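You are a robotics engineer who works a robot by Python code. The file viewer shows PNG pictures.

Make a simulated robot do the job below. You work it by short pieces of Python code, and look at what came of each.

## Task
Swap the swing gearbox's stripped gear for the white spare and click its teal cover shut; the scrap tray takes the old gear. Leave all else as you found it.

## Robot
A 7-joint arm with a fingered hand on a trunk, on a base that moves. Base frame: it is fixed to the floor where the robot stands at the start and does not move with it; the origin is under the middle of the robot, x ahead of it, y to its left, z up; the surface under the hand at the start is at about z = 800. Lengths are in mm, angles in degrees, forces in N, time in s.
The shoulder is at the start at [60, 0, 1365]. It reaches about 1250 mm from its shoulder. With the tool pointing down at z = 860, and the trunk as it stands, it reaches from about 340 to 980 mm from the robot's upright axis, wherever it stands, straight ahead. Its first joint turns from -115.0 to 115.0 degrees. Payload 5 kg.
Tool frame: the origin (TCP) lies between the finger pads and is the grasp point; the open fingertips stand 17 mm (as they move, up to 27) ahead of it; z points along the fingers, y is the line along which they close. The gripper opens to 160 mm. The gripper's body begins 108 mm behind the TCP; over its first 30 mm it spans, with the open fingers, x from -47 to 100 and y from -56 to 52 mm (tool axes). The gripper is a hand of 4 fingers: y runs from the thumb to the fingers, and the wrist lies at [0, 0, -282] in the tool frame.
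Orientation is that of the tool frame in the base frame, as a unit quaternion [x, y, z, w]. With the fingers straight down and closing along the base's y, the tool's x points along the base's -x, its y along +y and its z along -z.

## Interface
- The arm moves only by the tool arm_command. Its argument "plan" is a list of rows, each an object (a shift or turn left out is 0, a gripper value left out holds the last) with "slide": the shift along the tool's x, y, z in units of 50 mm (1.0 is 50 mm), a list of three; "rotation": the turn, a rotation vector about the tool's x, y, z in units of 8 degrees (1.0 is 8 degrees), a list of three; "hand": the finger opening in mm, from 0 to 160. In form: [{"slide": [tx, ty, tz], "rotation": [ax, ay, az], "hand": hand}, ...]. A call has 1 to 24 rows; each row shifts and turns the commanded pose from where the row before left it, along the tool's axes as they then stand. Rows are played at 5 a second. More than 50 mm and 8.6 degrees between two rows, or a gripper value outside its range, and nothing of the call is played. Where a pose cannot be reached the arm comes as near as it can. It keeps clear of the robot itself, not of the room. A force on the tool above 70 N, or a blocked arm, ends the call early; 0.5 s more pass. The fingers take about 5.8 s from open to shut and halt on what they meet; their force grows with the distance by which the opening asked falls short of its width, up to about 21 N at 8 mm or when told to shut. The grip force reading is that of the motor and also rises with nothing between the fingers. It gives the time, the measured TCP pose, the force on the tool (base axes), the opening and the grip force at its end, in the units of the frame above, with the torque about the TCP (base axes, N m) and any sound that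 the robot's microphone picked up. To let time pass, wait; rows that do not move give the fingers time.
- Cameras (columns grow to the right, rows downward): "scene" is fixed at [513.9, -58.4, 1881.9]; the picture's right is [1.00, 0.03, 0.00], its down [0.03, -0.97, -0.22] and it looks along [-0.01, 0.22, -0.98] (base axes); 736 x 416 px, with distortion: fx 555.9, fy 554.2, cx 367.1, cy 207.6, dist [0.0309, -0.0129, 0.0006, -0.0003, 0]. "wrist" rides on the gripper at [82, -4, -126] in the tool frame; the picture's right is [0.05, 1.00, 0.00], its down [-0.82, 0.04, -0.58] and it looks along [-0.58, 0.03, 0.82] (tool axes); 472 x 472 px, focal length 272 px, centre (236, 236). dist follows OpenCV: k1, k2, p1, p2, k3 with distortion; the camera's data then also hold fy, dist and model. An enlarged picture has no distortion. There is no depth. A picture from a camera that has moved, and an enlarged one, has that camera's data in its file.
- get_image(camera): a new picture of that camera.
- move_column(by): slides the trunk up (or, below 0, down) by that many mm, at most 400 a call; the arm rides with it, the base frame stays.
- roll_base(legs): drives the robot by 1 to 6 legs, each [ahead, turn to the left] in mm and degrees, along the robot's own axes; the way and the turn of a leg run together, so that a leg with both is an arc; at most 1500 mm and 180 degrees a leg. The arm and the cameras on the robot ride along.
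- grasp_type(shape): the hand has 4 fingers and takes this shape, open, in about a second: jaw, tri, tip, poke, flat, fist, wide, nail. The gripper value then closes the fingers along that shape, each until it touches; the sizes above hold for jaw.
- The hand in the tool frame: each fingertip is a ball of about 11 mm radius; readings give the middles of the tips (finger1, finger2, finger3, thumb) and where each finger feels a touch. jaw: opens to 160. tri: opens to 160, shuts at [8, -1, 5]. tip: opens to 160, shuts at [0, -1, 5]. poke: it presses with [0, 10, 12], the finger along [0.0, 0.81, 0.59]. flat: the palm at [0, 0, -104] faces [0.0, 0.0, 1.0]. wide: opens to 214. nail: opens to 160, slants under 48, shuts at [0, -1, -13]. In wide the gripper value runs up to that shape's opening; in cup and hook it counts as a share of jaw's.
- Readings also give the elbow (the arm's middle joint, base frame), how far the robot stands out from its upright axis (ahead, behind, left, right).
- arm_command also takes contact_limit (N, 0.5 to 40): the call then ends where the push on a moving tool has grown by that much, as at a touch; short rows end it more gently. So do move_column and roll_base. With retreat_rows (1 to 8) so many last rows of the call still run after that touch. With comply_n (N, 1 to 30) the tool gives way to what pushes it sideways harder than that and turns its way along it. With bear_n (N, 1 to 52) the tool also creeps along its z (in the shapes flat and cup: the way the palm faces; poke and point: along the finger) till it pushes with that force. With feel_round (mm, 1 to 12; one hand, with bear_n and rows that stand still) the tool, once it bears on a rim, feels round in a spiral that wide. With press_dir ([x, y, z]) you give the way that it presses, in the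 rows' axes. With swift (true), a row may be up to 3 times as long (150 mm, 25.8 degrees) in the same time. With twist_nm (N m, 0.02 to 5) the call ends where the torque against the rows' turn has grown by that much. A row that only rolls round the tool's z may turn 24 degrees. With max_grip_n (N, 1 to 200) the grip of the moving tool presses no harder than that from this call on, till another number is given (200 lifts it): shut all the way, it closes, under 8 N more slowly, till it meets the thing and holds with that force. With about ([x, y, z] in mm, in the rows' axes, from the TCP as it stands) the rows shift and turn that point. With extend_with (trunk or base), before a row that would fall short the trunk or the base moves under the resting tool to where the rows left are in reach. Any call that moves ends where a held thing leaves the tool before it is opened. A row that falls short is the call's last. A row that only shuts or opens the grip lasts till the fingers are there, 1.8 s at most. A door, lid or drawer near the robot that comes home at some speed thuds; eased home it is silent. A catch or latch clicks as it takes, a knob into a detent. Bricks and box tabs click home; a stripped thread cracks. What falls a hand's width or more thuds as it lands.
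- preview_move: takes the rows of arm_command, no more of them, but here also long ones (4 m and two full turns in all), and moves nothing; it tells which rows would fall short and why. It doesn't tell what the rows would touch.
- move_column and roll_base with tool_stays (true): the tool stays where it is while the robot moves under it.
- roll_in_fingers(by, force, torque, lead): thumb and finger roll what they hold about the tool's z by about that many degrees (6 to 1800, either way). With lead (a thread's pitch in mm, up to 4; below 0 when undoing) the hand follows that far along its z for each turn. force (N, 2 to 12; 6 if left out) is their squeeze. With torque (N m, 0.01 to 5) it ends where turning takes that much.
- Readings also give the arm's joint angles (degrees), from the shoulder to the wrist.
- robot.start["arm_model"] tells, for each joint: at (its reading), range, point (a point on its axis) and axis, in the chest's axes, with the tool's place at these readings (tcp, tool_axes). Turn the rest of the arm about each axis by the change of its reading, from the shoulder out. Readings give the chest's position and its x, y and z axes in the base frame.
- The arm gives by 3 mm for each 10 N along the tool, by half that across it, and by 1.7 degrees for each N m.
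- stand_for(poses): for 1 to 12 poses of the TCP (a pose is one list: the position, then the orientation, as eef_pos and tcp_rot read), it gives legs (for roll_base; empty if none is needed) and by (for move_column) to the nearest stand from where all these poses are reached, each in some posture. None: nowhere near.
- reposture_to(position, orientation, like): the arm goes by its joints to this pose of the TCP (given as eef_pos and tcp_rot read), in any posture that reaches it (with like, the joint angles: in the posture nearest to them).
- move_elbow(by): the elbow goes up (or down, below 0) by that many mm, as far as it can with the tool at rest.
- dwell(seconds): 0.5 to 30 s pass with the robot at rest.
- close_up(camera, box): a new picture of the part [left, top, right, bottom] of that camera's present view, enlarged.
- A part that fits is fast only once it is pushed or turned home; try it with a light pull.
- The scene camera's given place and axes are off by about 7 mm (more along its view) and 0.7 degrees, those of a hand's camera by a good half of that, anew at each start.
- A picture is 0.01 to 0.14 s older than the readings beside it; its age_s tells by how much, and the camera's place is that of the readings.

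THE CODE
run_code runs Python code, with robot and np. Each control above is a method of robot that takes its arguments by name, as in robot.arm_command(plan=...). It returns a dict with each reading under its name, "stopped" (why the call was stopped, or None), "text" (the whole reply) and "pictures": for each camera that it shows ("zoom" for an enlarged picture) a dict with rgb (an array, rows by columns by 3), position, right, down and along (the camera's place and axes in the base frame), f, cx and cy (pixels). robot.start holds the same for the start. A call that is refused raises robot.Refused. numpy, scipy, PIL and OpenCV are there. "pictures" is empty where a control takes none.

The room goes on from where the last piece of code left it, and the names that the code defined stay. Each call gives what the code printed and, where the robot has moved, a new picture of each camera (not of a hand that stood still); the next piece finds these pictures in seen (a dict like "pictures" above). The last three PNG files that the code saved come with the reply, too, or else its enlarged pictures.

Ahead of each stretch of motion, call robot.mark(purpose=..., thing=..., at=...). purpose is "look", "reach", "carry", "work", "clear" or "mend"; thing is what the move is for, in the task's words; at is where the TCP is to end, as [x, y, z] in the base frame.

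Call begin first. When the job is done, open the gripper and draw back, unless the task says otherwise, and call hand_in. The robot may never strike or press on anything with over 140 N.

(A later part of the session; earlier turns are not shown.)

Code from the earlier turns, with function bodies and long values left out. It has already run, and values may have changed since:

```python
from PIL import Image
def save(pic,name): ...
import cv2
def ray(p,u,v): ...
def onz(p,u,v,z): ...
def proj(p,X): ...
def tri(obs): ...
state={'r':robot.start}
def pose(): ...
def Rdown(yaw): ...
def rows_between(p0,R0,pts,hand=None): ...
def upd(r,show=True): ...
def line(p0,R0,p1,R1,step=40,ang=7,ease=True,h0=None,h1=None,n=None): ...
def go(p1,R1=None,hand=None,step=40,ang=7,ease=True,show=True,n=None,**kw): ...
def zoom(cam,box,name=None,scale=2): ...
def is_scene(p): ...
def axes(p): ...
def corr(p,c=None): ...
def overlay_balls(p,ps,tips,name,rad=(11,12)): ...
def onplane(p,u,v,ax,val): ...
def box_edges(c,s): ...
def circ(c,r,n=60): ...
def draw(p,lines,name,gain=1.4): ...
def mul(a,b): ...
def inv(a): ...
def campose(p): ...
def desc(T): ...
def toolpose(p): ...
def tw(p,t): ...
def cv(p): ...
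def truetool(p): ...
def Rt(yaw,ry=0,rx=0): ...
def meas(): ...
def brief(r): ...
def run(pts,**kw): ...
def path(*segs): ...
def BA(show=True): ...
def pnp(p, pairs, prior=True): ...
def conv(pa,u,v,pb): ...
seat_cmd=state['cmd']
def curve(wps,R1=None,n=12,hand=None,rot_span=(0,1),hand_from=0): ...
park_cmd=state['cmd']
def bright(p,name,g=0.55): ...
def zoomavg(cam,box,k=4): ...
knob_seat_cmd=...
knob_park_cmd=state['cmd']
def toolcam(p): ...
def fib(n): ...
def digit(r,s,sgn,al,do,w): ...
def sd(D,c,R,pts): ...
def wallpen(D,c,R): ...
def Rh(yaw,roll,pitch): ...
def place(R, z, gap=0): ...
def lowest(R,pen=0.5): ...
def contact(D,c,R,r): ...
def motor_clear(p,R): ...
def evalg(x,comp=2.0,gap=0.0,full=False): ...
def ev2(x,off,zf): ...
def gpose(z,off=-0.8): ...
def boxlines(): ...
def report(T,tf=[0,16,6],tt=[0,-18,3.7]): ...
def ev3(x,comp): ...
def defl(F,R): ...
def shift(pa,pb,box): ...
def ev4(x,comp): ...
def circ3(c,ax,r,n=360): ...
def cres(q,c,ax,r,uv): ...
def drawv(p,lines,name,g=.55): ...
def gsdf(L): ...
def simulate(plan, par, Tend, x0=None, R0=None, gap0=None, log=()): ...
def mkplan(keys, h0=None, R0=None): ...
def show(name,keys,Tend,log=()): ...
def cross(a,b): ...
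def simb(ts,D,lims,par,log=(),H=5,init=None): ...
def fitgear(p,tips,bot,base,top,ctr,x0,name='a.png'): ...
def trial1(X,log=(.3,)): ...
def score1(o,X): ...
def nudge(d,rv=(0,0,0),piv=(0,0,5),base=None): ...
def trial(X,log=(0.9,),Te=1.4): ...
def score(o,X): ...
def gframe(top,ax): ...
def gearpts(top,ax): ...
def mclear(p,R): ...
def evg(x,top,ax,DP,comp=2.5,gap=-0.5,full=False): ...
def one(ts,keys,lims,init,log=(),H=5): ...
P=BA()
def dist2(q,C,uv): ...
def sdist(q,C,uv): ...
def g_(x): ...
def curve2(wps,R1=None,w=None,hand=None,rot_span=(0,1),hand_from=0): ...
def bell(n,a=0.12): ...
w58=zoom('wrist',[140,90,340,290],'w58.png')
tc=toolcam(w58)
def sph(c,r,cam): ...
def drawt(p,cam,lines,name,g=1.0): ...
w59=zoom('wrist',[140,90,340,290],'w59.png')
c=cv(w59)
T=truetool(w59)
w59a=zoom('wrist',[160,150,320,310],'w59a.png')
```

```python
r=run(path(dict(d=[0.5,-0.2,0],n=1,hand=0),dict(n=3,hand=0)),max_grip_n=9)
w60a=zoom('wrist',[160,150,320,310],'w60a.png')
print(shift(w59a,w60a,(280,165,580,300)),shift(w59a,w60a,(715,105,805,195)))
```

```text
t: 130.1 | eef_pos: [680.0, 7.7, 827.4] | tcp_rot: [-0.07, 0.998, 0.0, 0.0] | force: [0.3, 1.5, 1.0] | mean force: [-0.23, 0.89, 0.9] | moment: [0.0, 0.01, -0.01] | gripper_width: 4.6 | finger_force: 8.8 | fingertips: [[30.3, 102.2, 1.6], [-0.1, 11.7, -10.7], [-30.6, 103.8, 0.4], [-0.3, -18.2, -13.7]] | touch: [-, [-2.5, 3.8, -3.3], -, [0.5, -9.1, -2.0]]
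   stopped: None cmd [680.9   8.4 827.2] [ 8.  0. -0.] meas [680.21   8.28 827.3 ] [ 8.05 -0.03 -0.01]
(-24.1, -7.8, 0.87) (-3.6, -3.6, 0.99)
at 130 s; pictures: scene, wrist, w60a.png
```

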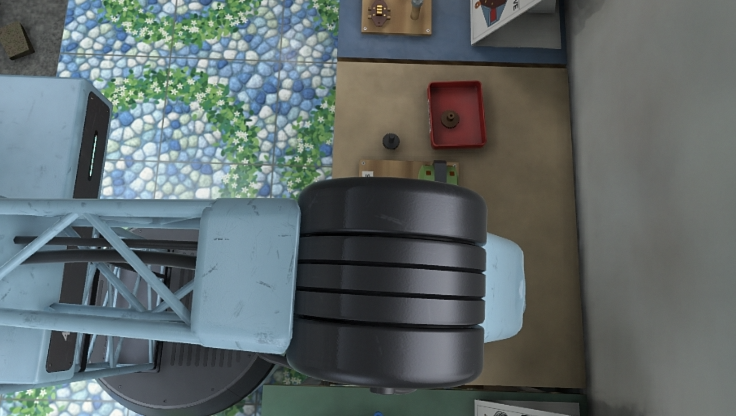

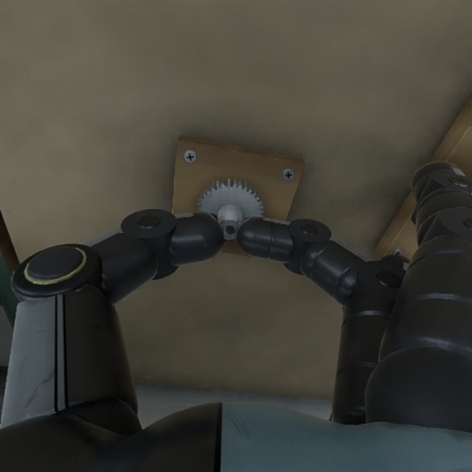

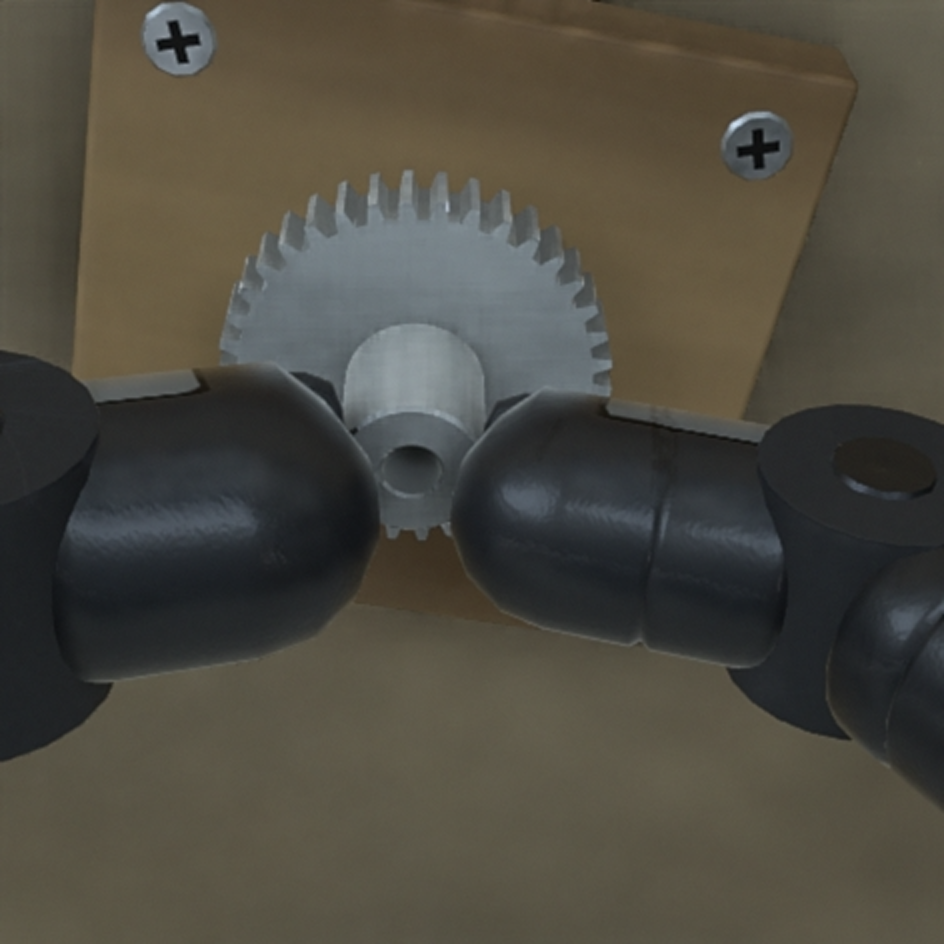

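```python
robot.mark(purpose='carry',thing='white spare gear',at=[565.2,175.3,874])
r=run(path(dict(d=[0,0.5,2],n=2),dict(d=[0,0,5],n=3)))
w61a=zoom('wrist',[160,150,320,310],'w61a.png')
print(shift(w60a,w61a,(280,165,580,300)),shift(w60a,w61a,(375,400,450,500)))
```

```text
t: 131.6 | eef_pos: [680.8, 8.5, 834.7] | tcp_rot: [-0.07, 0.998, 0.0, 0.0] | force: [0.6, -0.1, 0.0] | moment: [-0.02, 0.01, 0.02] | gripper_width: 4.4 | finger_force: 9.3 | fingertips: [[30.1, 93.9, 4.9], [0.1, 10.2, -9.9], [-30.5, 95.9, 4.4], [-0.3, -18.2, -13.7]] | touch: [-, [-1.4, 4.4, -3.0], -, [0.5, -9.0, -1.8]]
   stopped: None cmd [680.9   8.9 834.2] [ 8.  0. -0.] meas [680.62   8.04 834.22] [ 8.1  -0.04  0.03]
(0.4, -1.1, 0.95) (-0.6, -0.4, 0.99)
at 132 s; pictures: scene, wrist, w61a.png
```

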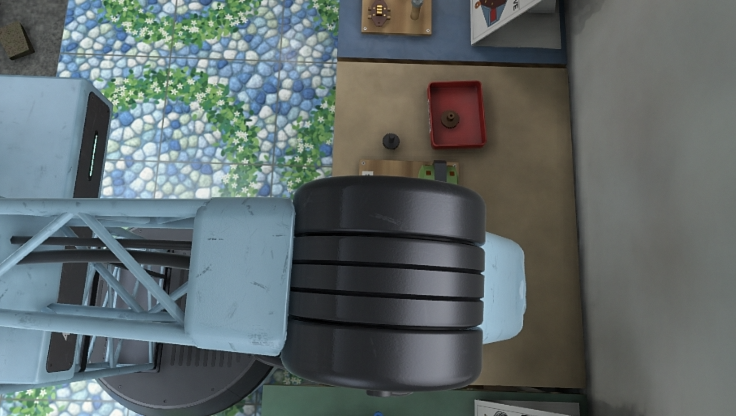

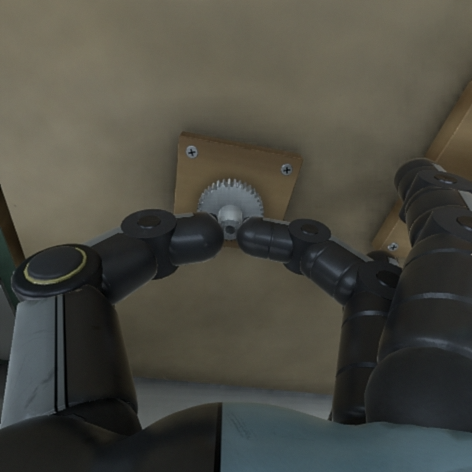

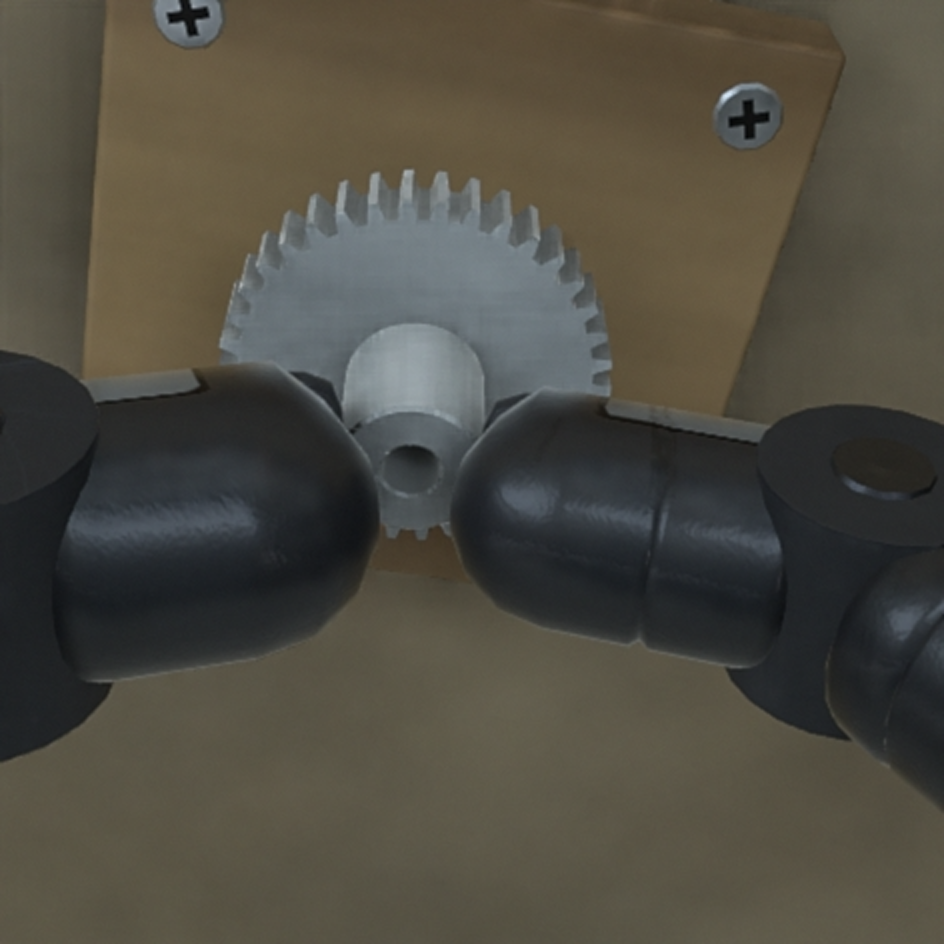

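```python
R8=Rdown(8)
gt=np.array([-0.1,-2.8,17.0])
tg=np.array([565.4,172.9,877.0])-R8.apply(gt); print(tg)
p0=state['cmd']
pre=path(dict(d=[0,0,2.5],n=1),dict(d=[0,0,4],n=1),dict(d=[0,0,5.5],n=1))
state['cmd']=(pre[-1][0],pre[-1][1])
cp=curve2([[680.9,8.9,905],[670,10,935],[575,60,935],[tg[0],tg[1],945],[tg[0],tg[1],925],tg],R1=R8,w=np.r_[bell(18,0.15)[2:],0.1])
state['cmd']=p0
for p,R,h in cp: print(p)
r=run(pre+cp)
w62=zoom('wrist',[110,0,430,320],'w62.png')
w62a=zoom('wrist',[160,150,320,310],'w62a.png')
print(shift(w60a,w62a,(300,205,560,330)),shift(w60a,w62a,(375,400,450,500)))
c=cv(w62)
for k in ['b_s1','b_s4','rim_i4','box_b4','rim_i3']: print(k,P[k],proj(c,P[k]))
print({k:P[k] for k in P if k.startswith(('rim','box','ax','pin','hub'))})
```

```text
[564.91 175.66 894.  ]
[680.74   8.93 855.84]
[679.64   9.31 869.05]
[675.69  11.2  885.32]
[666.09  17.21 901.92]
[651.3   28.94 914.85]
[634.58  45.27 923.46]
[618.17  64.63 928.87]
[603.27  85.67 931.89]
[590.56 107.11 932.93]
[580.42 127.71 932.09]
[572.94 146.26 929.22]
[568.06 161.46 923.82]
[565.66 171.3  915.46]
[565.01 174.87 906.61]
[564.92 175.57 900.26]
[564.91 175.65 896.27]
[564.91 175.66 894.  ]
t: 135.8 | eef_pos: [564.2, 176.4, 894.9] | tcp_rot: [-0.07, 0.998, 0.0, 0.0] | force: [0.1, 0.2, 0.4] | moment: [0.01, -0.01, -0.02] | gripper_width: 4.4 | finger_force: 9.0 | fingertips: [[30.1, 93.9, 4.9], [0.1, 10.2, -9.9], [-30.5, 95.9, 4.4], [-0.3, -18.2, -13.7]] | touch: [-, [-1.7, 4.4, -3.0], -, [1.3, -9.0, -1.4]]
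   stopped: None cmd [564.91 175.66 894.  ] [ 8.  0. -0.] meas [564.65 175.29 894.61] [8.   0.14 0.01]
(0.6, -1.4, 0.73) (-0.4, -0.4, 0.98)
b_s1 [508.31 277.6  811.74] [819.13 359.87]
b_s4 [508.5  123.62 811.78] [197.37 227.12]
rim_i4 [542.63 150.77 871.97] [272.07 486.64]
box_b4 [539.73 148.09 845.36] [273.54 427.79]
rim_i3 [588.31 150.89 871.94] [249.06 677.92]
{'pin': array([565.51, 199.4 , 893.17]), 'box_b4': array([539.73, 148.09, 845.36]), 'box_b3': array([591.27, 148.14, 845.24]), 'pin2': array([565.5 , 198.52, 893.57]), 'hub': array([565.39, 172.9 , 870.36]), 'rim_i3': array([588.31, 150.89, 871.94]), 'rim_i4': array([542.63, 150.77, 871.97]), 'ax1': array([565.44, 172.87, 865.84]), 'ax2': array([565.44, 198.9 , 864.83])}
at 136 s; pictures: scene, wrist, w62.png, w62a.png
```

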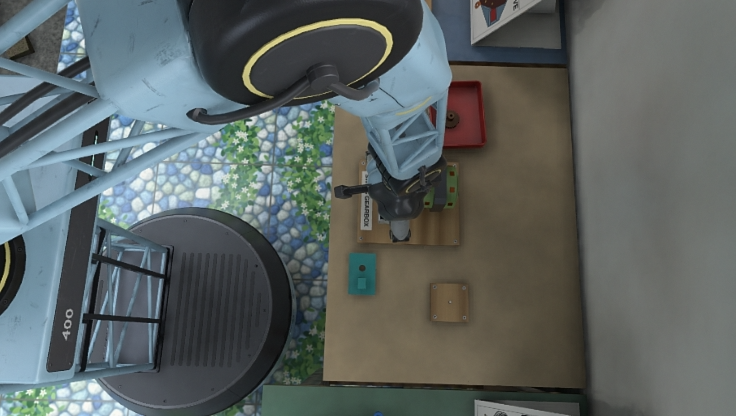

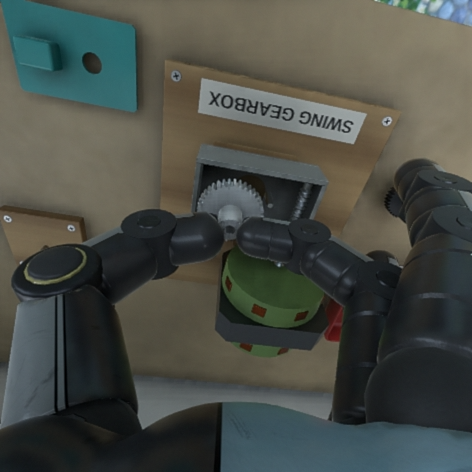

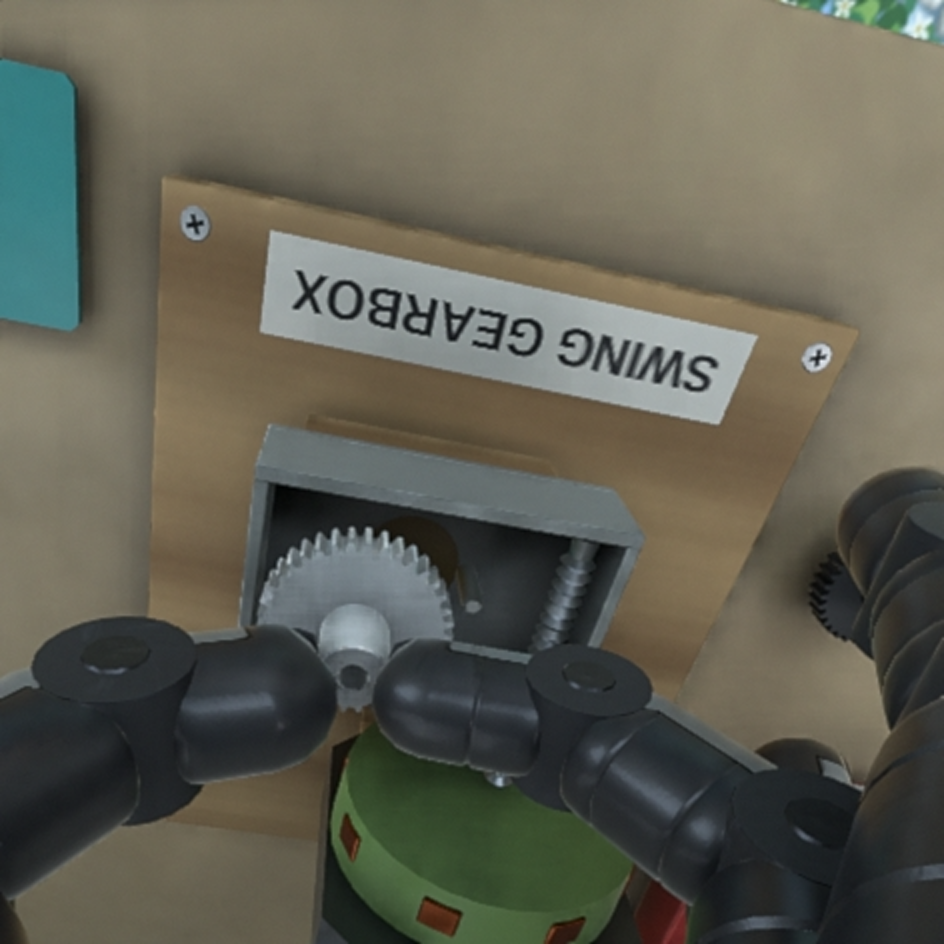

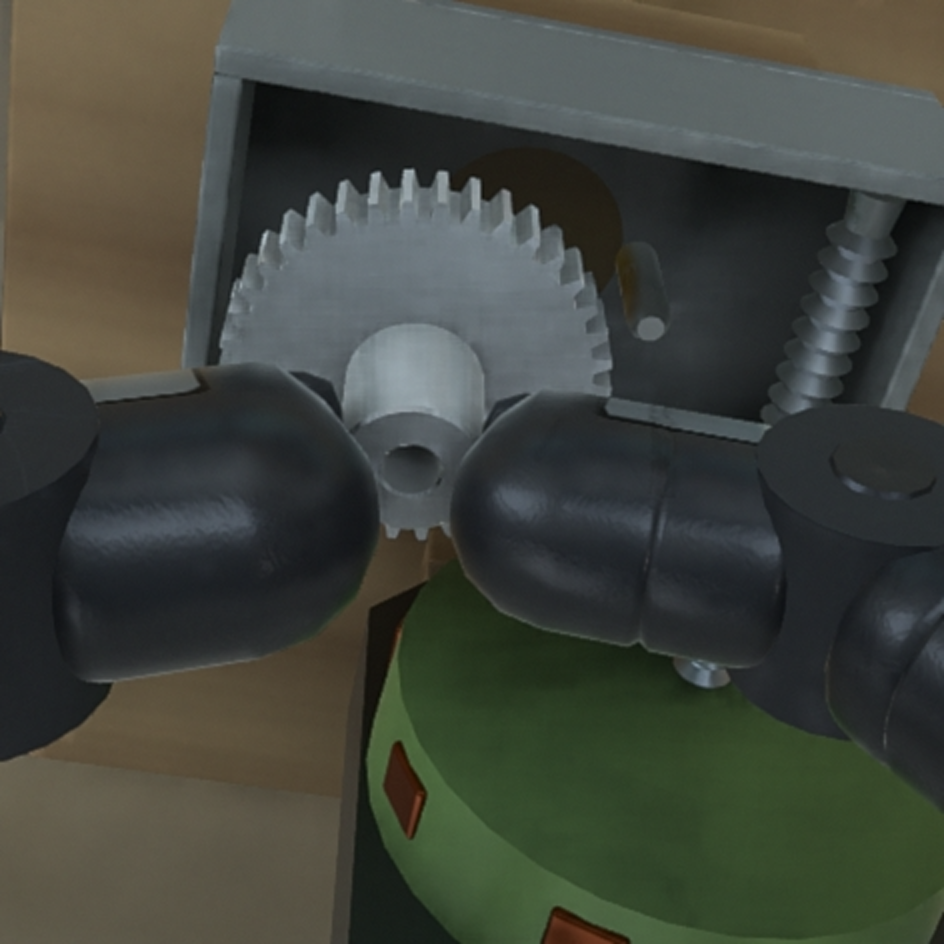

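```python
a2=conv(w62a,650,328,w62); r4=conv(w62a,255,81,w62); print(a2,r4)
pnp(w62,[(P['b_s1'],817.5,357.5),(P['b_s4'],195.5,223.5),(P['rim_i4'],*r4),(P['box_b4'],269.5,424.5),(P['ax2'],*a2)])
T=truetool(w62); print(desc(T))
tc=toolcam(w62a)
ht=onplane(tc,412,470,2,-5.2); print('hub top in tool',ht)
print('ax1 in tool',T[1].inv().apply(P['ax1']-T[0]))
def ring(c,r,n=60): return [np.array(c)+r*np.array([np.cos(t),np.sin(t),0]) for t in np.linspace(0,2*np.pi,n)]
bl=[[T[1].inv().apply(np.array(x)-T[0]) for x in L] for L in boxlines()]
drawt(w62a,tc,[ring(ht,2.7),ring(ht,7),ring(ht+[0,0,15],7),ring(ht+[0,0,15],20),ring(ht+[0,0,22],20)]+bl,'d.png',1.5)
```

```text
(472.40000000000003, 606.5) (274.90000000000003, 483.00000000000006)
pnp [ 0.2   0.65 -0.23 -0.04  0.05 -0.01] [-0.4  -0.32  0.47  0.46 -4.42 -0.06  2.56 -0.02  2.55  0.44]
(array([565.53, 174.6 , 894.94]), array([8.02, 0.24, 0.06]))
hub top in tool [ 0.07 -2.84 -5.2 ]
ax1 in tool [ 0.21 -1.75 29.1 ]
at 136 s; pictures: d.png
```

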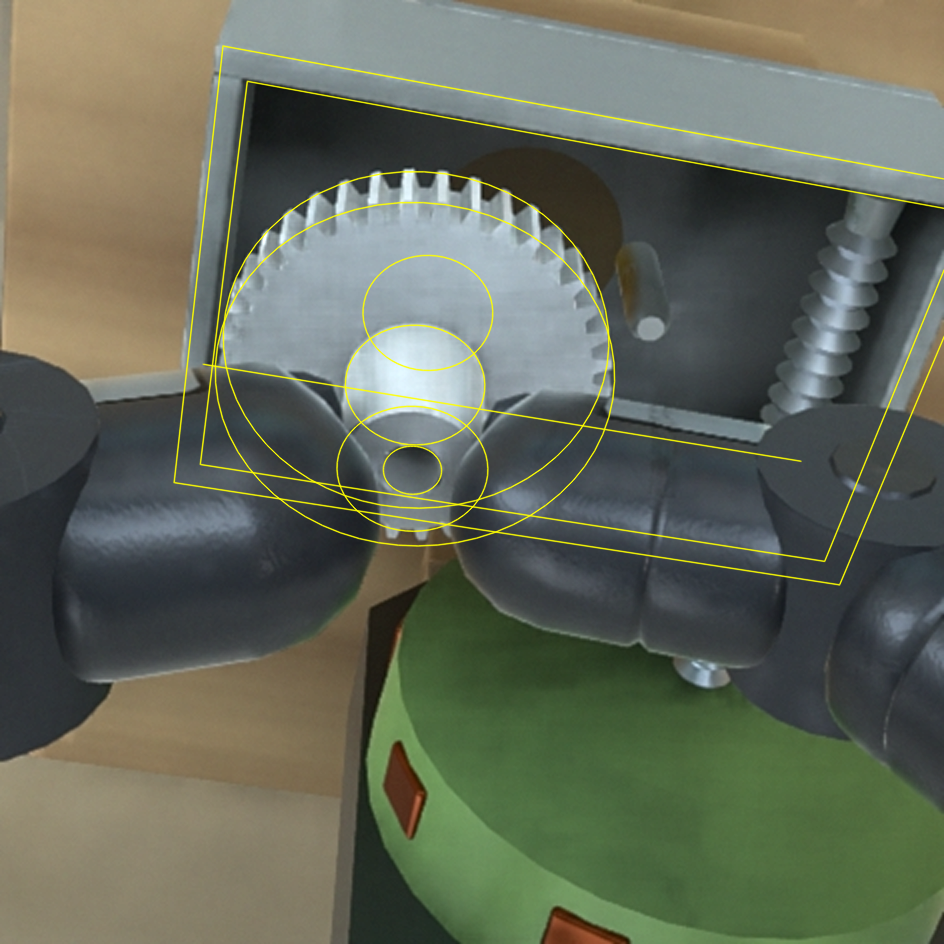

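```python
r4=conv(w62a,242,79.5,w62)
pnp(w62,[(P['b_s1'],817.5,357.5),(P['b_s4'],195.5,223.5),(P['rim_i4'],*r4),(P['box_b4'],269.5,424.5),(P['ax2'],*a2)])
T=truetool(w62); print(desc(T))
print('ax1 in tool',T[1].inv().apply(P['ax1']-T[0]))
gb=ht+[0.1,0,22]
print('gear bottom in base',T[0]+T[1].apply(gb))
```

```text
pnp [ 0.67  0.65  0.1  -0.02  0.01 -0.04] [-0.77 -0.42 -1.07 -0.06  0.11  0.51  0.92 -0.25  1.21  0.61]
(array([565.6 , 174.99, 894.65]), array([8.03, 0.25, 0.01]))
ax1 in tool [ 0.33 -2.1  28.81]
gear bottom in base [565.75 172.16 877.84]
at 136 s; pictures: none, as the robot has not moved
```

```python
r=run(path(dict(d=[-0.3,0.75,-3],n=2),dict(d=[0,0,-7.3],n=3)),contact_limit=2)
w63=zoom('wrist',[110,0,430,320],'w63.png')
w63a=zoom('wrist',[160,150,320,310],'w63a.png')
print(shift(w62a,w63a,(300,205,560,330)))
def track(pa,pb,obs,h=16,s=10):
    # obs: list (X,u,v) in pa -> list in pb, by template matching around the prediction
    A=cv2.cvtColor(pa['rgb'],cv2.COLOR_RGB2GRAY).astype(np.float32);B=cv2.cvtColor(pb['rgb'],cv2.COLOR_RGB2GRAY).astype(np.float32)
    out=[]; cb=cv(pb); ca=cv(pa)
    for X,u,v in obs:
        q=proj(cb,X)
        Ja=np.array([proj(ca,X+e)-proj(ca,X) for e in np.eye(3)[:2]]).T; Jb=np.array([proj(cb,X+e)-q for e in np.eye(3)[:2]]).T
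        M=Ja@np.linalg.inv(Jb); 
        t=cv2.warpAffine(A,np.c_[M,np.array([u,v])-M@[h,h]],(2*h+1,2*h+1),flags=cv2.INTER_LINEAR|cv2.WARP_INVERSE_MAP)
        b=cv2.getRectSubPix(B,(2*(h+s)+1,)*2,(float(q[0]),float(q[1])))
        m=cv2.resize(cv2.matchTemplate(b,t,cv2.TM_CCOEFF_NORMED),None,fx=10,fy=10,interpolation=cv2.INTER_CUBIC)
        _,val,_,loc=cv2.minMaxLoc(m); d=(np.array(loc)-4.5)/10-s
        print('  ',X,q+d,round(val,2))
        if val>0.8: out.append((X,*(q+d)))
    return out
ob62=[(P['b_s1'],817.5,357.5),(P['b_s4'],195.5,223.5),(P['rim_i4'],*r4),(P['box_b4'],269.5,424.5),(P['ax2'],*a2)]
pnp(w63,track(w62,w63,ob62)); T=truetool(w63); print(desc(T)); print('gear bottom in base',T[0]+T[1].apply(gb))
```

```text
t: 137.2 | eef_pos: [565.0, 177.8, 884.5] | tcp_rot: [-0.069, 0.998, 0.0, 0.0] | force: [0.8, -0.1, 0.3] | moment: [0.02, 0.0, -0.01] | gripper_width: 4.4 | finger_force: 9.2 | fingertips: [[30.1, 93.9, 4.9], [0.1, 10.2, -9.9], [-30.5, 95.9, 4.4], [-0.3, -18.2, -13.7]] | touch: [-, [-2.0, 3.7, -3.3], -, [1.1, -8.7, -2.5]]
   stopped: None cmd [564.61 176.41 883.7 ] [ 8.  0. -0.] meas [564.49 177.29 884.32] [ 8.02  0.16 -0.04]
(-0.4, 1.6, 0.81)
   [508.31 277.6  811.74] [830.32 368.03] 0.97
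   [508.5  123.62 811.78] [180.35 229.27] 0.99
   [542.63 150.77 871.97] [254.93 503.06] 0.99
   [539.73 148.09 845.36] [257.82 440.71] 0.85
   [565.44 198.9  864.83] [470.41 628.97] 0.75
pnp [-0.39  0.89  0.34 -0.05 -0.04  0.02] [-0.26  0.84 -0.44 -0.14 -0.28  0.7   0.69 -0.74]
(array([565.07, 176.49, 884.43]), array([ 8.08,  0.27, -0.09]))
gear bottom in base [565.23 173.63 867.63]
at 137 s; pictures: scene, wrist, w63.png, w63a.png
```

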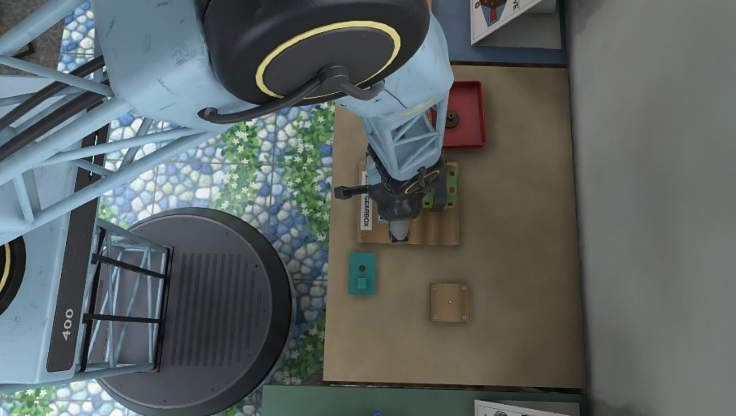

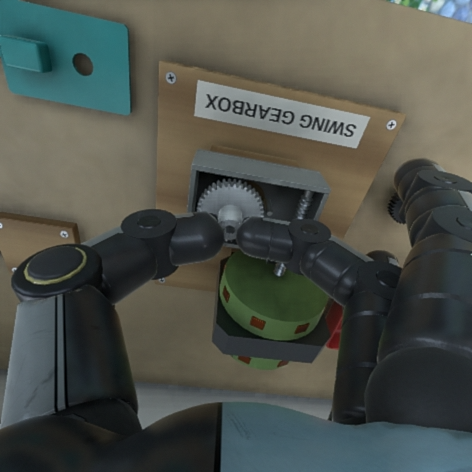

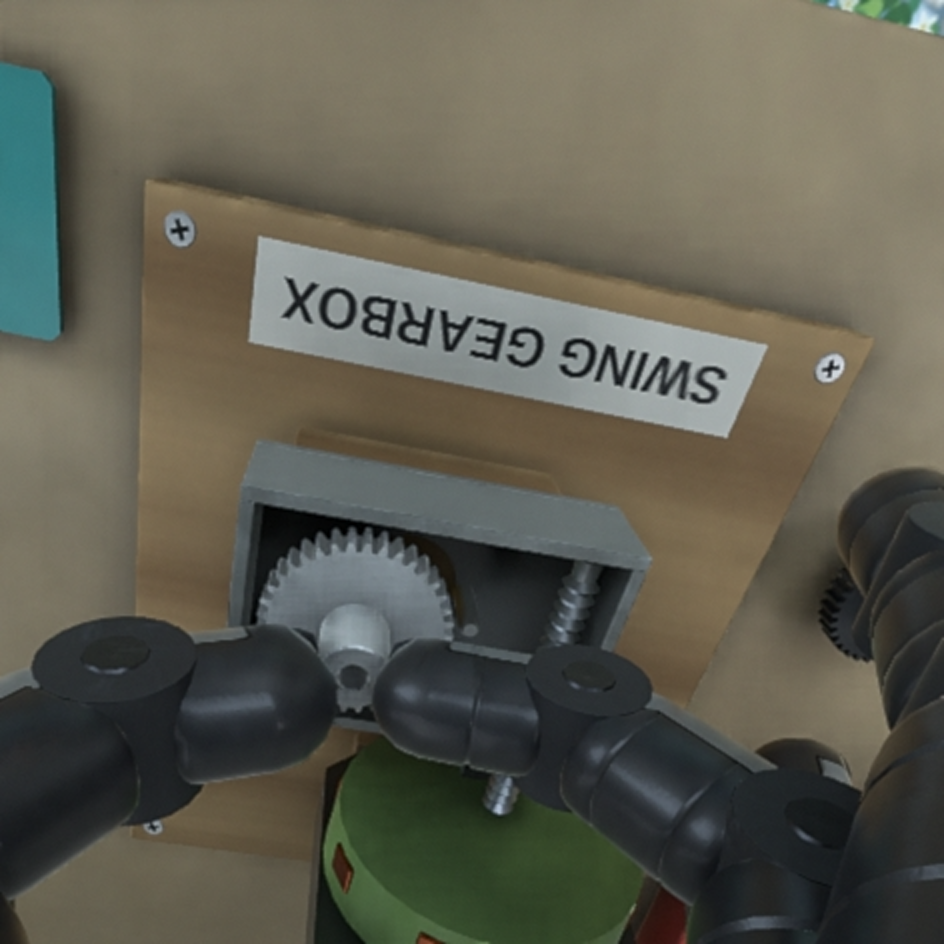

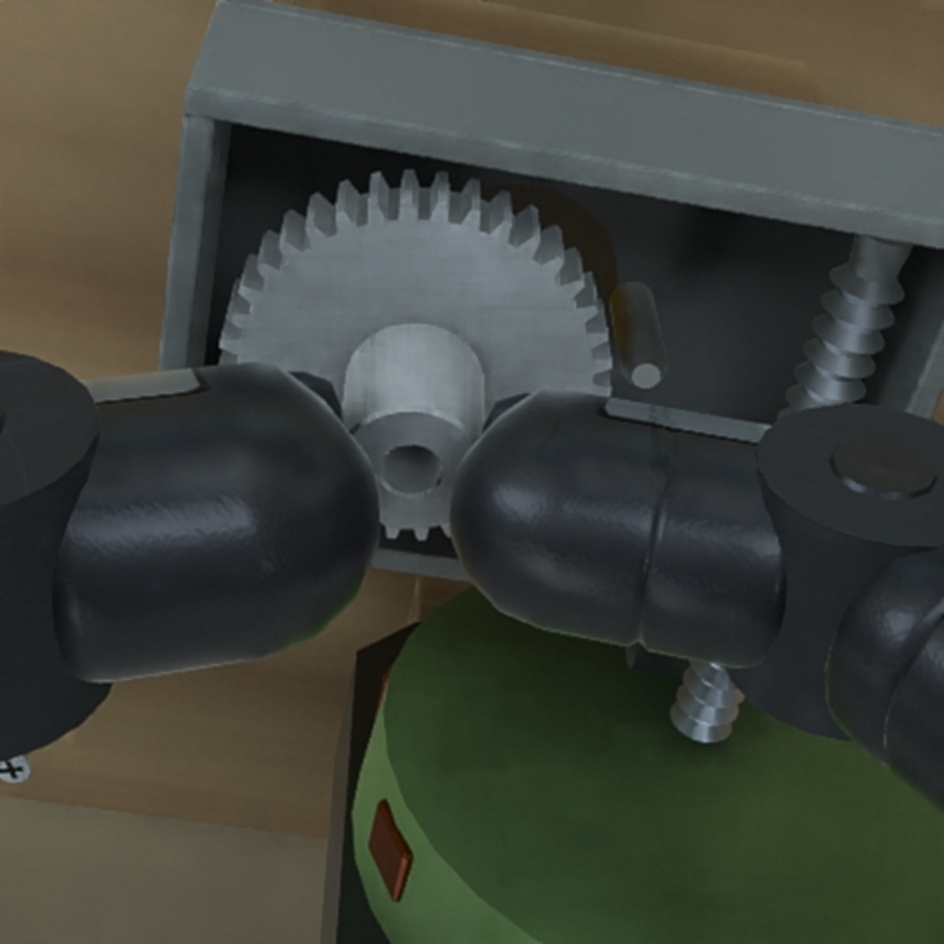

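```python
r=run(path(dict(d=[0.15,-0.65,-0.6],n=1),dict(d=[0,0,-0.6],n=1),dict(d=[0,0,-4],n=4),dict(d=[0,0,-6.2],n=4)),contact_limit=2.5)
w64=zoom('wrist',[110,0,430,320],'w64.png')
w64a=zoom('wrist',[160,150,320,310],'w64a.png')
print(shift(w63a,w64a,(300,205,560,330)),shift(w63a,w64a,(375,400,450,500)))
pnp(w64,track(w62,w64,ob62)); T=truetool(w64); print(desc(T)); print('gear bottom in base',T[0]+T[1].apply(gb))
```

```text
t: 139.7 | eef_pos: [565.3, 174.6, 873.2] | tcp_rot: [-0.069, 0.998, 0.0, 0.0] | force: [0.5, 0.7, -0.3] | moment: [-0.01, 0.01, -0.03] | gripper_width: 4.4 | finger_force: 9.2 | fingertips: [[30.1, 93.9, 4.9], [0.4, 11.5, -12.0], [-30.5, 95.9, 4.4], [-0.3, -18.2, -13.7]] | touch: [-, [-1.4, 3.9, -2.7], -, [0.1, -8.7, -1.3]]
   stopped: None cmd [564.76 175.76 872.3 ] [ 8.  0. -0.] meas [565.12 175.   872.89] [ 8.01  0.07 -0.01]
(25.4, 25.4, 0.76) (-0.4, 1.6, 0.96)
   [508.31 277.6  811.74] [859.9 380.1] 0.98
   [508.5  123.62 811.78] [174.95 234.33] 0.99
   [542.63 150.77 871.97] [253.38 528.18] 0.99
   [539.73 148.09 845.36] [256.28 459.83] 0.9
   [565.44 198.9  864.83] [492.7 652.3] 0.61
pnp [-0.04  0.37  0.08 -0.   -0.03  0.01] [-0.4   0.56 -0.86 -0.35 -0.06  1.38  1.21 -1.47]
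(array([565.32, 175.34, 872.74]), array([ 8.08,  0.14, -0.03]))
gear bottom in base [565.51 172.5  855.94]
at 140 s; pictures: scene, wrist, w64.png, w64a.png
```

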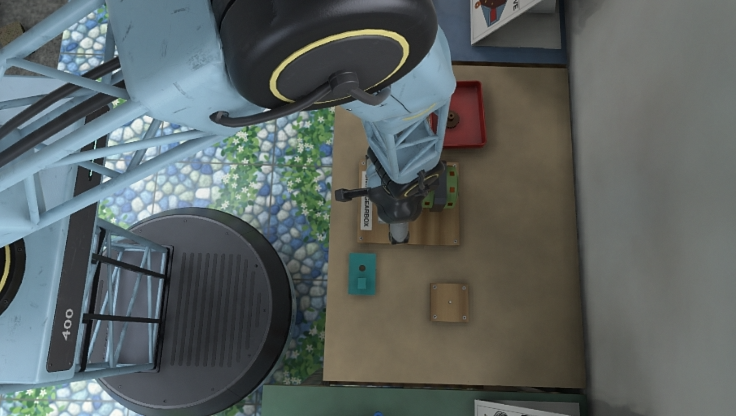

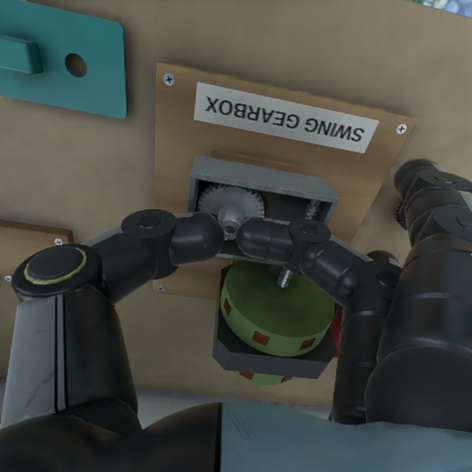

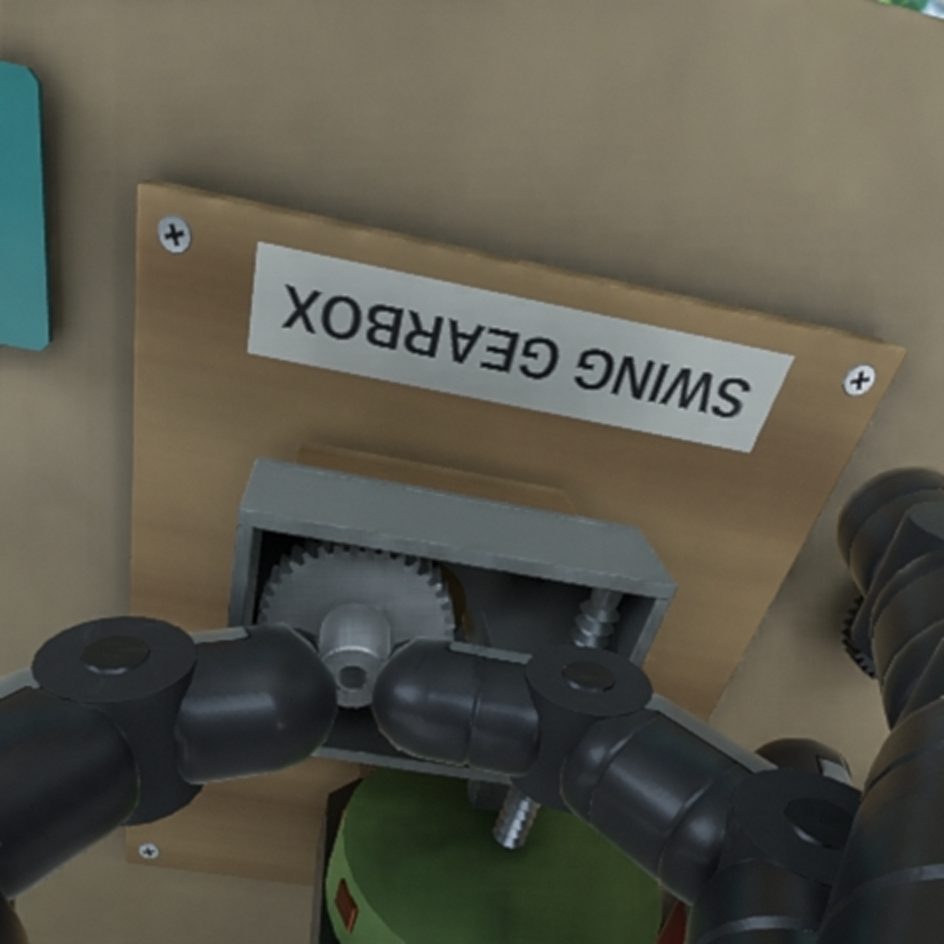

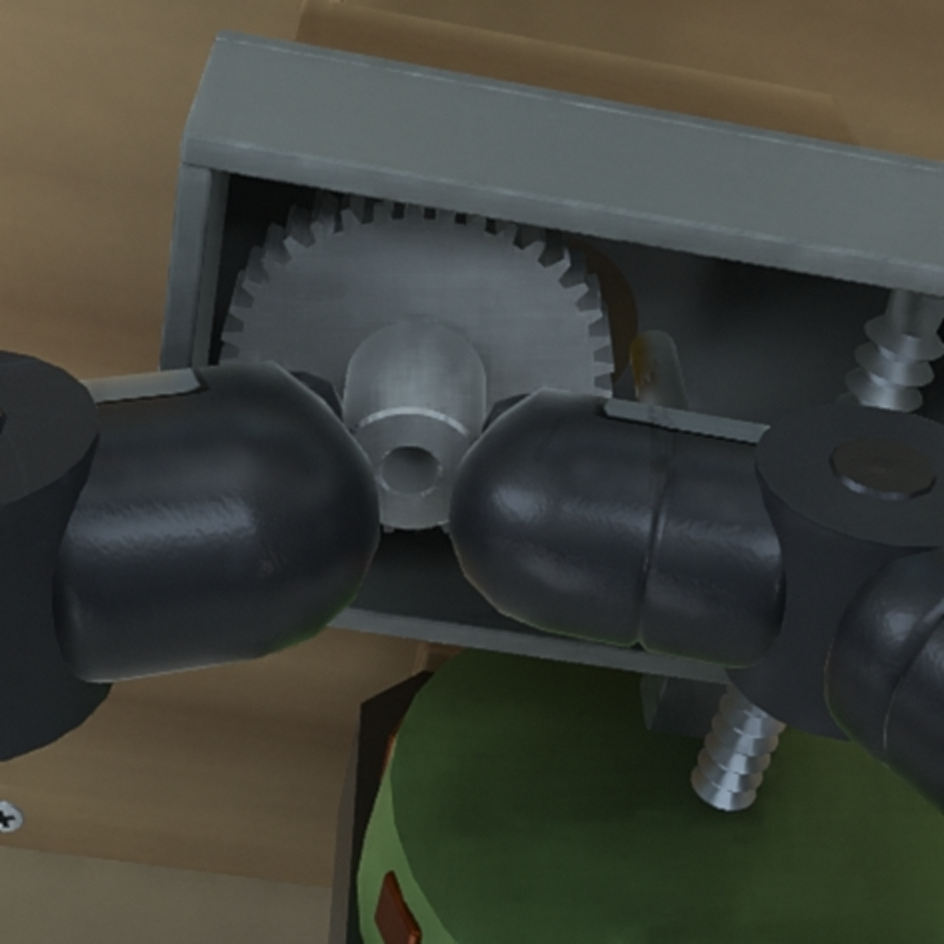

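```python
robot.mark(purpose='clear',thing='white spare gear',at=[565.3,175.5,871.5])
r=run(path(dict(d=[0,0.2,-1.2],n=1),dict(n=1,hand=18),dict(n=1,hand=18)))
w65=zoom('wrist',[110,0,430,320],'w65.png')
w65a=zoom('wrist',[160,150,320,310],'w65a.png')
pnp(w65,track(w62,w65,ob62[:4])); T=truetool(w65); print(desc(T))
tc=toolcam(w65a)
def b2t(L,T): return [T[1].inv().apply(np.array(x)-T[0]) for x in L]
H=P['hub']
drawt(w65a,tc,[b2t(L,T) for L in [ring(H,2.7),ring(H,7),ring(H-[0,0,15],7),ring(H-[0,0,15],19.7)]],'d.png',1.6)
```

```text
t: 141.2 | eef_pos: [564.3, 175.2, 872.7] | tcp_rot: [-0.069, 0.998, 0.0, 0.0] | force: [0.4, -1.3, -0.4] | mean force: [0.03, 0.04, 0.16] | moment: [-0.03, 0.0, -0.02] | gripper_width: 17.7 | finger_force: 0.0 | fingertips: [[29.4, 122.7, -14.1], [0.2, 18.8, -10.4], [-29.7, 123.8, -13.8], [0.0, -22.1, -14.0]]
   stopped: None cmd [564.76 175.96 871.1 ] [ 8.  0. -0.] meas [564.09 175.16 872.5 ] [ 8.01  0.07 -0.03]
   [508.31 277.6  811.74] [859.79 385.46] 0.98
   [508.5  123.62 811.78] [173.02 239.49] 0.99
   [542.63 150.77 871.97] [252.15 535.03] 0.99
   [539.73 148.09 845.36] [260.23 466.82] 0.72
pnp [ 0.16  0.35  0.51 -0.01 -0.02  0.01] [-0.66  0.02  0.45 -0.55  0.22  0.66]
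(array([564.45, 175.34, 872.1 ]), array([ 8.1 ,  0.12, -0.06]))
at 141 s; pictures: scene, wrist, w65.png, w65a.png, d.png
```

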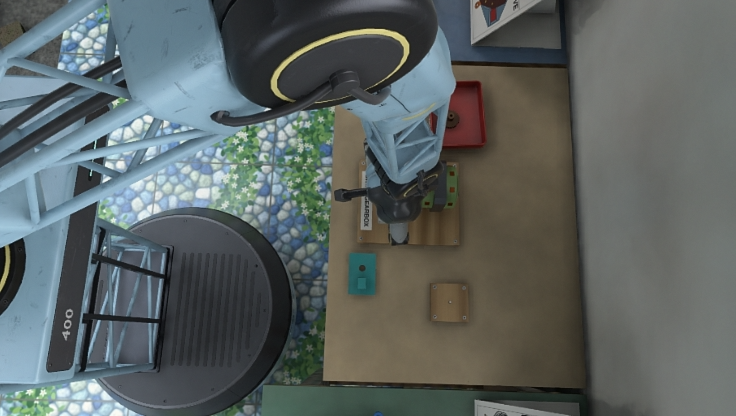

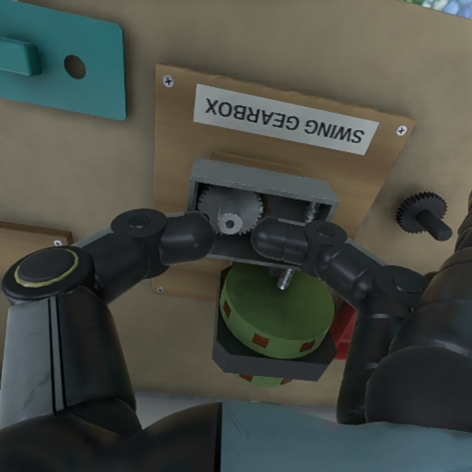

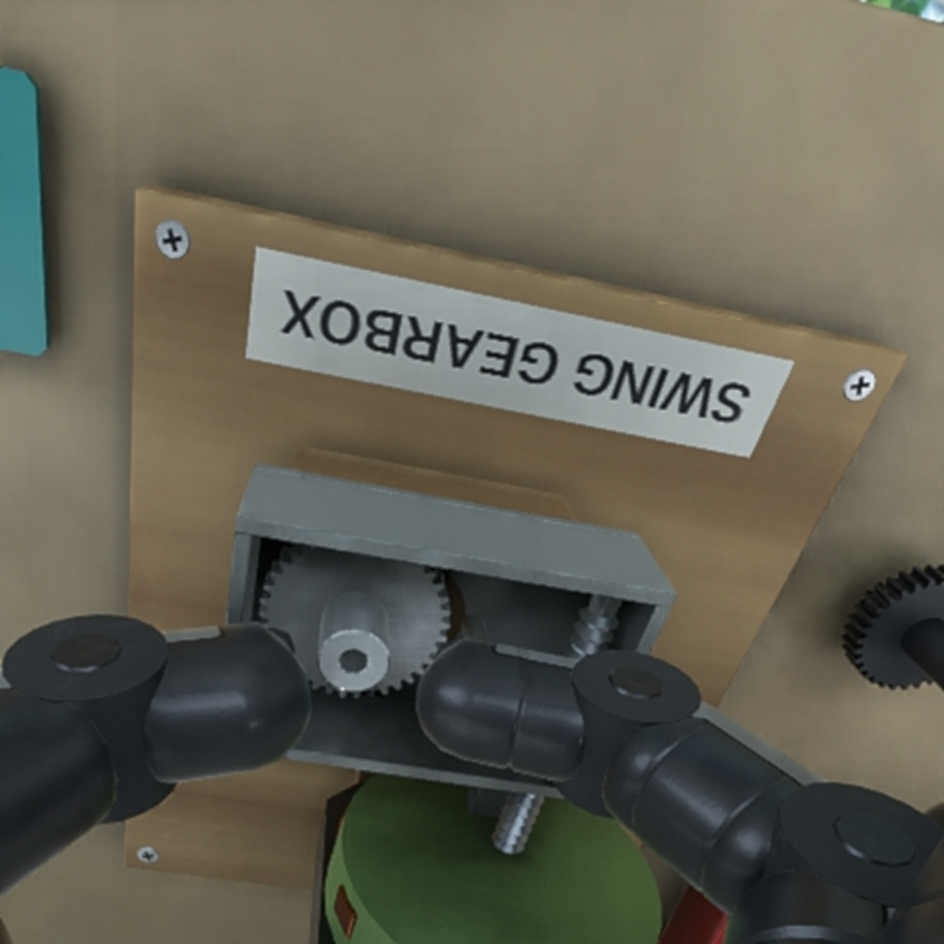

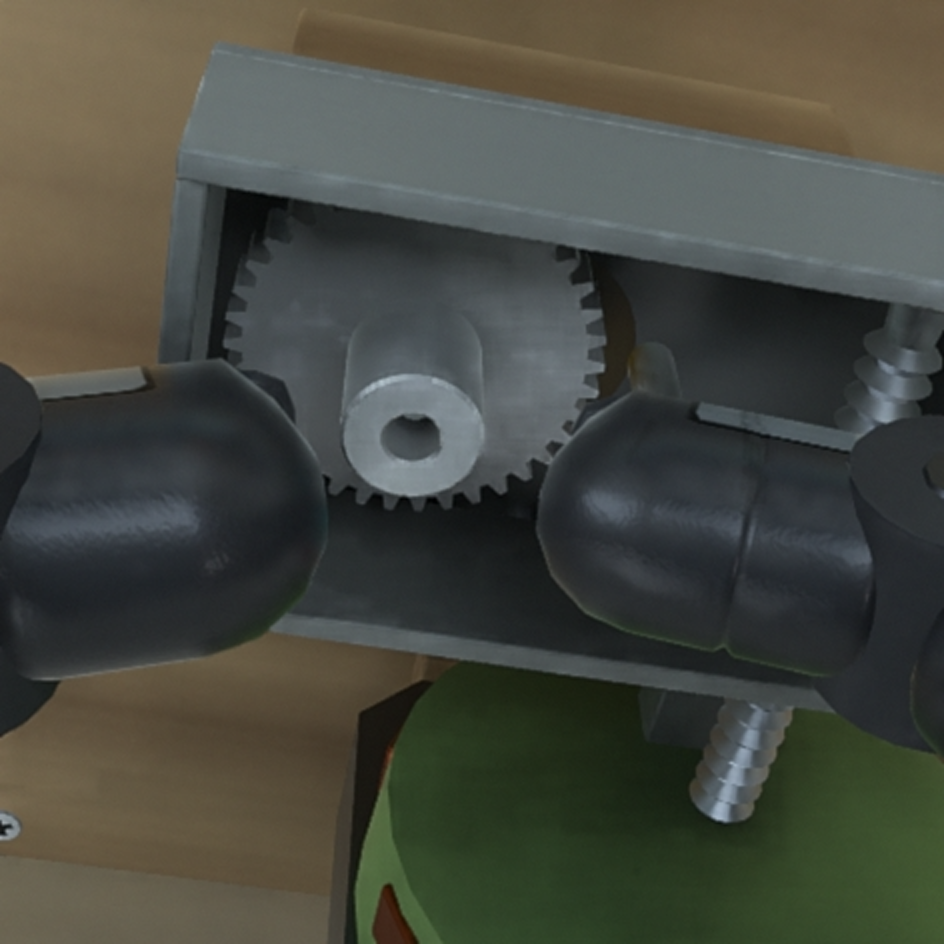

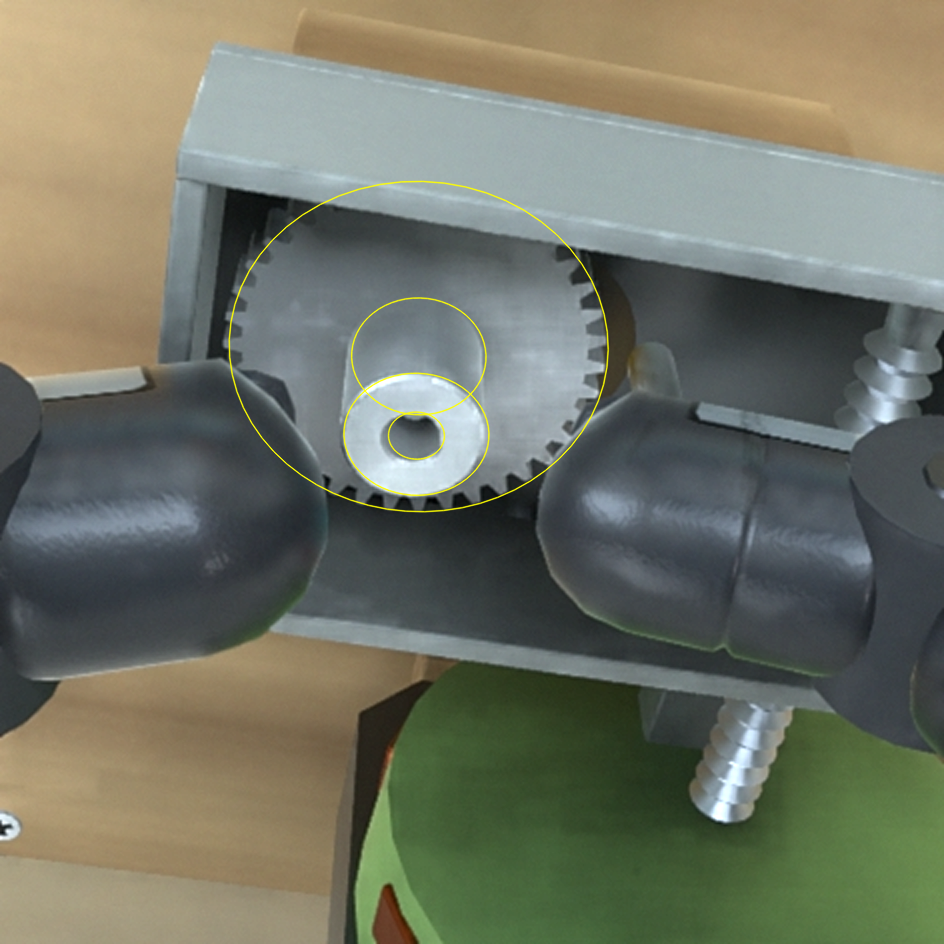

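```python
print(desc(knob_park_cmd),desc(knob_seat_cmd),desc(seat_cmd),desc(park_cmd))
robot.mark(purpose='reach',thing='dark knob gear',at=[561.5,326,843])
RK=Rdown(90.26)
pts=curve2([[564.8,176,930],[562,176,965],[556,250,960],[561.3,326,965],[561.3,326,885]],R1=RK,w=bell(17,0.35),rot_span=(0.12,0.97))
for p,R,h in pts: print(*desc((p,R)))
r=run(pts)
r=robot.grasp_type(shape='tip'); brief(r)
w66=zoom('wrist',[140,60,340,260],'w66.png')
s66=zoom('scene',[360,165,440,245],'s66.png')
```

```text
(array([560.65, 325.54, 843.24]), array([90.26, -0.08,  0.26])) (array([564.7, 199.7, 892.3]), array([90.3 , -0.1 , -0.15])) (array([564.2, 170.5, 893.6]), array([90.3 , -0.1 ,  0.05])) (array([512.64,  38.23, 825.14]), array([90.27, -0.32, -0.37]))
[564.75 175.97 877.17] [ 8.  0. -0.]
[564.7  176.05 885.08] [ 8.  0. -0.]
[564.55 176.46 895.46] [ 8.  0. -0.]
[564.21 177.93 908.48] [11.06  0.   -0.  ]
[563.52 182.37 923.6 ] [17.25  0.   -0.  ]
[562.43 192.92 938.22] [24.37  0.   -0.  ]
[561.27 210.1  948.29] [32.22  0.   -0.  ]
[560.4  230.75 952.98] [40.54  0.   -0.  ]
[559.93 252.37 953.38] [49.01  0.   -0.  ]
[559.84 273.34 950.1 ] [57.33  0.   -0.  ]
[560.05 292.16 943.26] [65.18  0.   -0.  ]
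[560.44 307.19 933.11] [72.3  0.  -0. ]
[560.83 317.2  920.96] [78.49  0.   -0.  ]
[561.1  322.58 909.03] [83.63  0.   -0.  ]
[561.23 324.96 898.92] [87.69  0.   -0.  ]
[561.29 325.82 891.06] [90.26  0.   -0.  ]
[561.3 326.  885. ] [90.26  0.   -0.  ]
t: 145.1 | eef_pos: [560.4, 327.3, 885.7] | tcp_rot: [0.709, -0.705, 0.0, 0.003] | force: [-0.8, 0.0, 0.4] | moment: [0.03, -0.01, 0.01] | gripper_width: 18.1 | finger_force: 0.1 | fingertips: [[29.7, 124.0, -15.3], [0.2, 18.8, -10.4], [-29.7, 123.8, -13.8], [0.0, -22.1, -14.0]]
   stopped: None cmd [561.3 326.  885. ] [90.26  0.   -0.  ] meas [560.76 327.11 886.13] [90.34  0.2  -0.25]
t: 146.0 | eef_pos: [560.5, 326.9, 885.2] | tcp_rot: [0.708, -0.706, 0.0, 0.003] | force: [0.5, 0.3, 0.8] | moment: [0.01, -0.01, 0.0] | gripper_width: 157.4 | finger_force: 0.2 | fingertips: [[29.7, 124.0, -15.3], [0.2, 86.1, 6.9], [-29.7, 123.8, -13.8], [-0.2, -89.0, 5.0]]
at 146 s; pictures: scene, wrist, w66.png, s66.png
```

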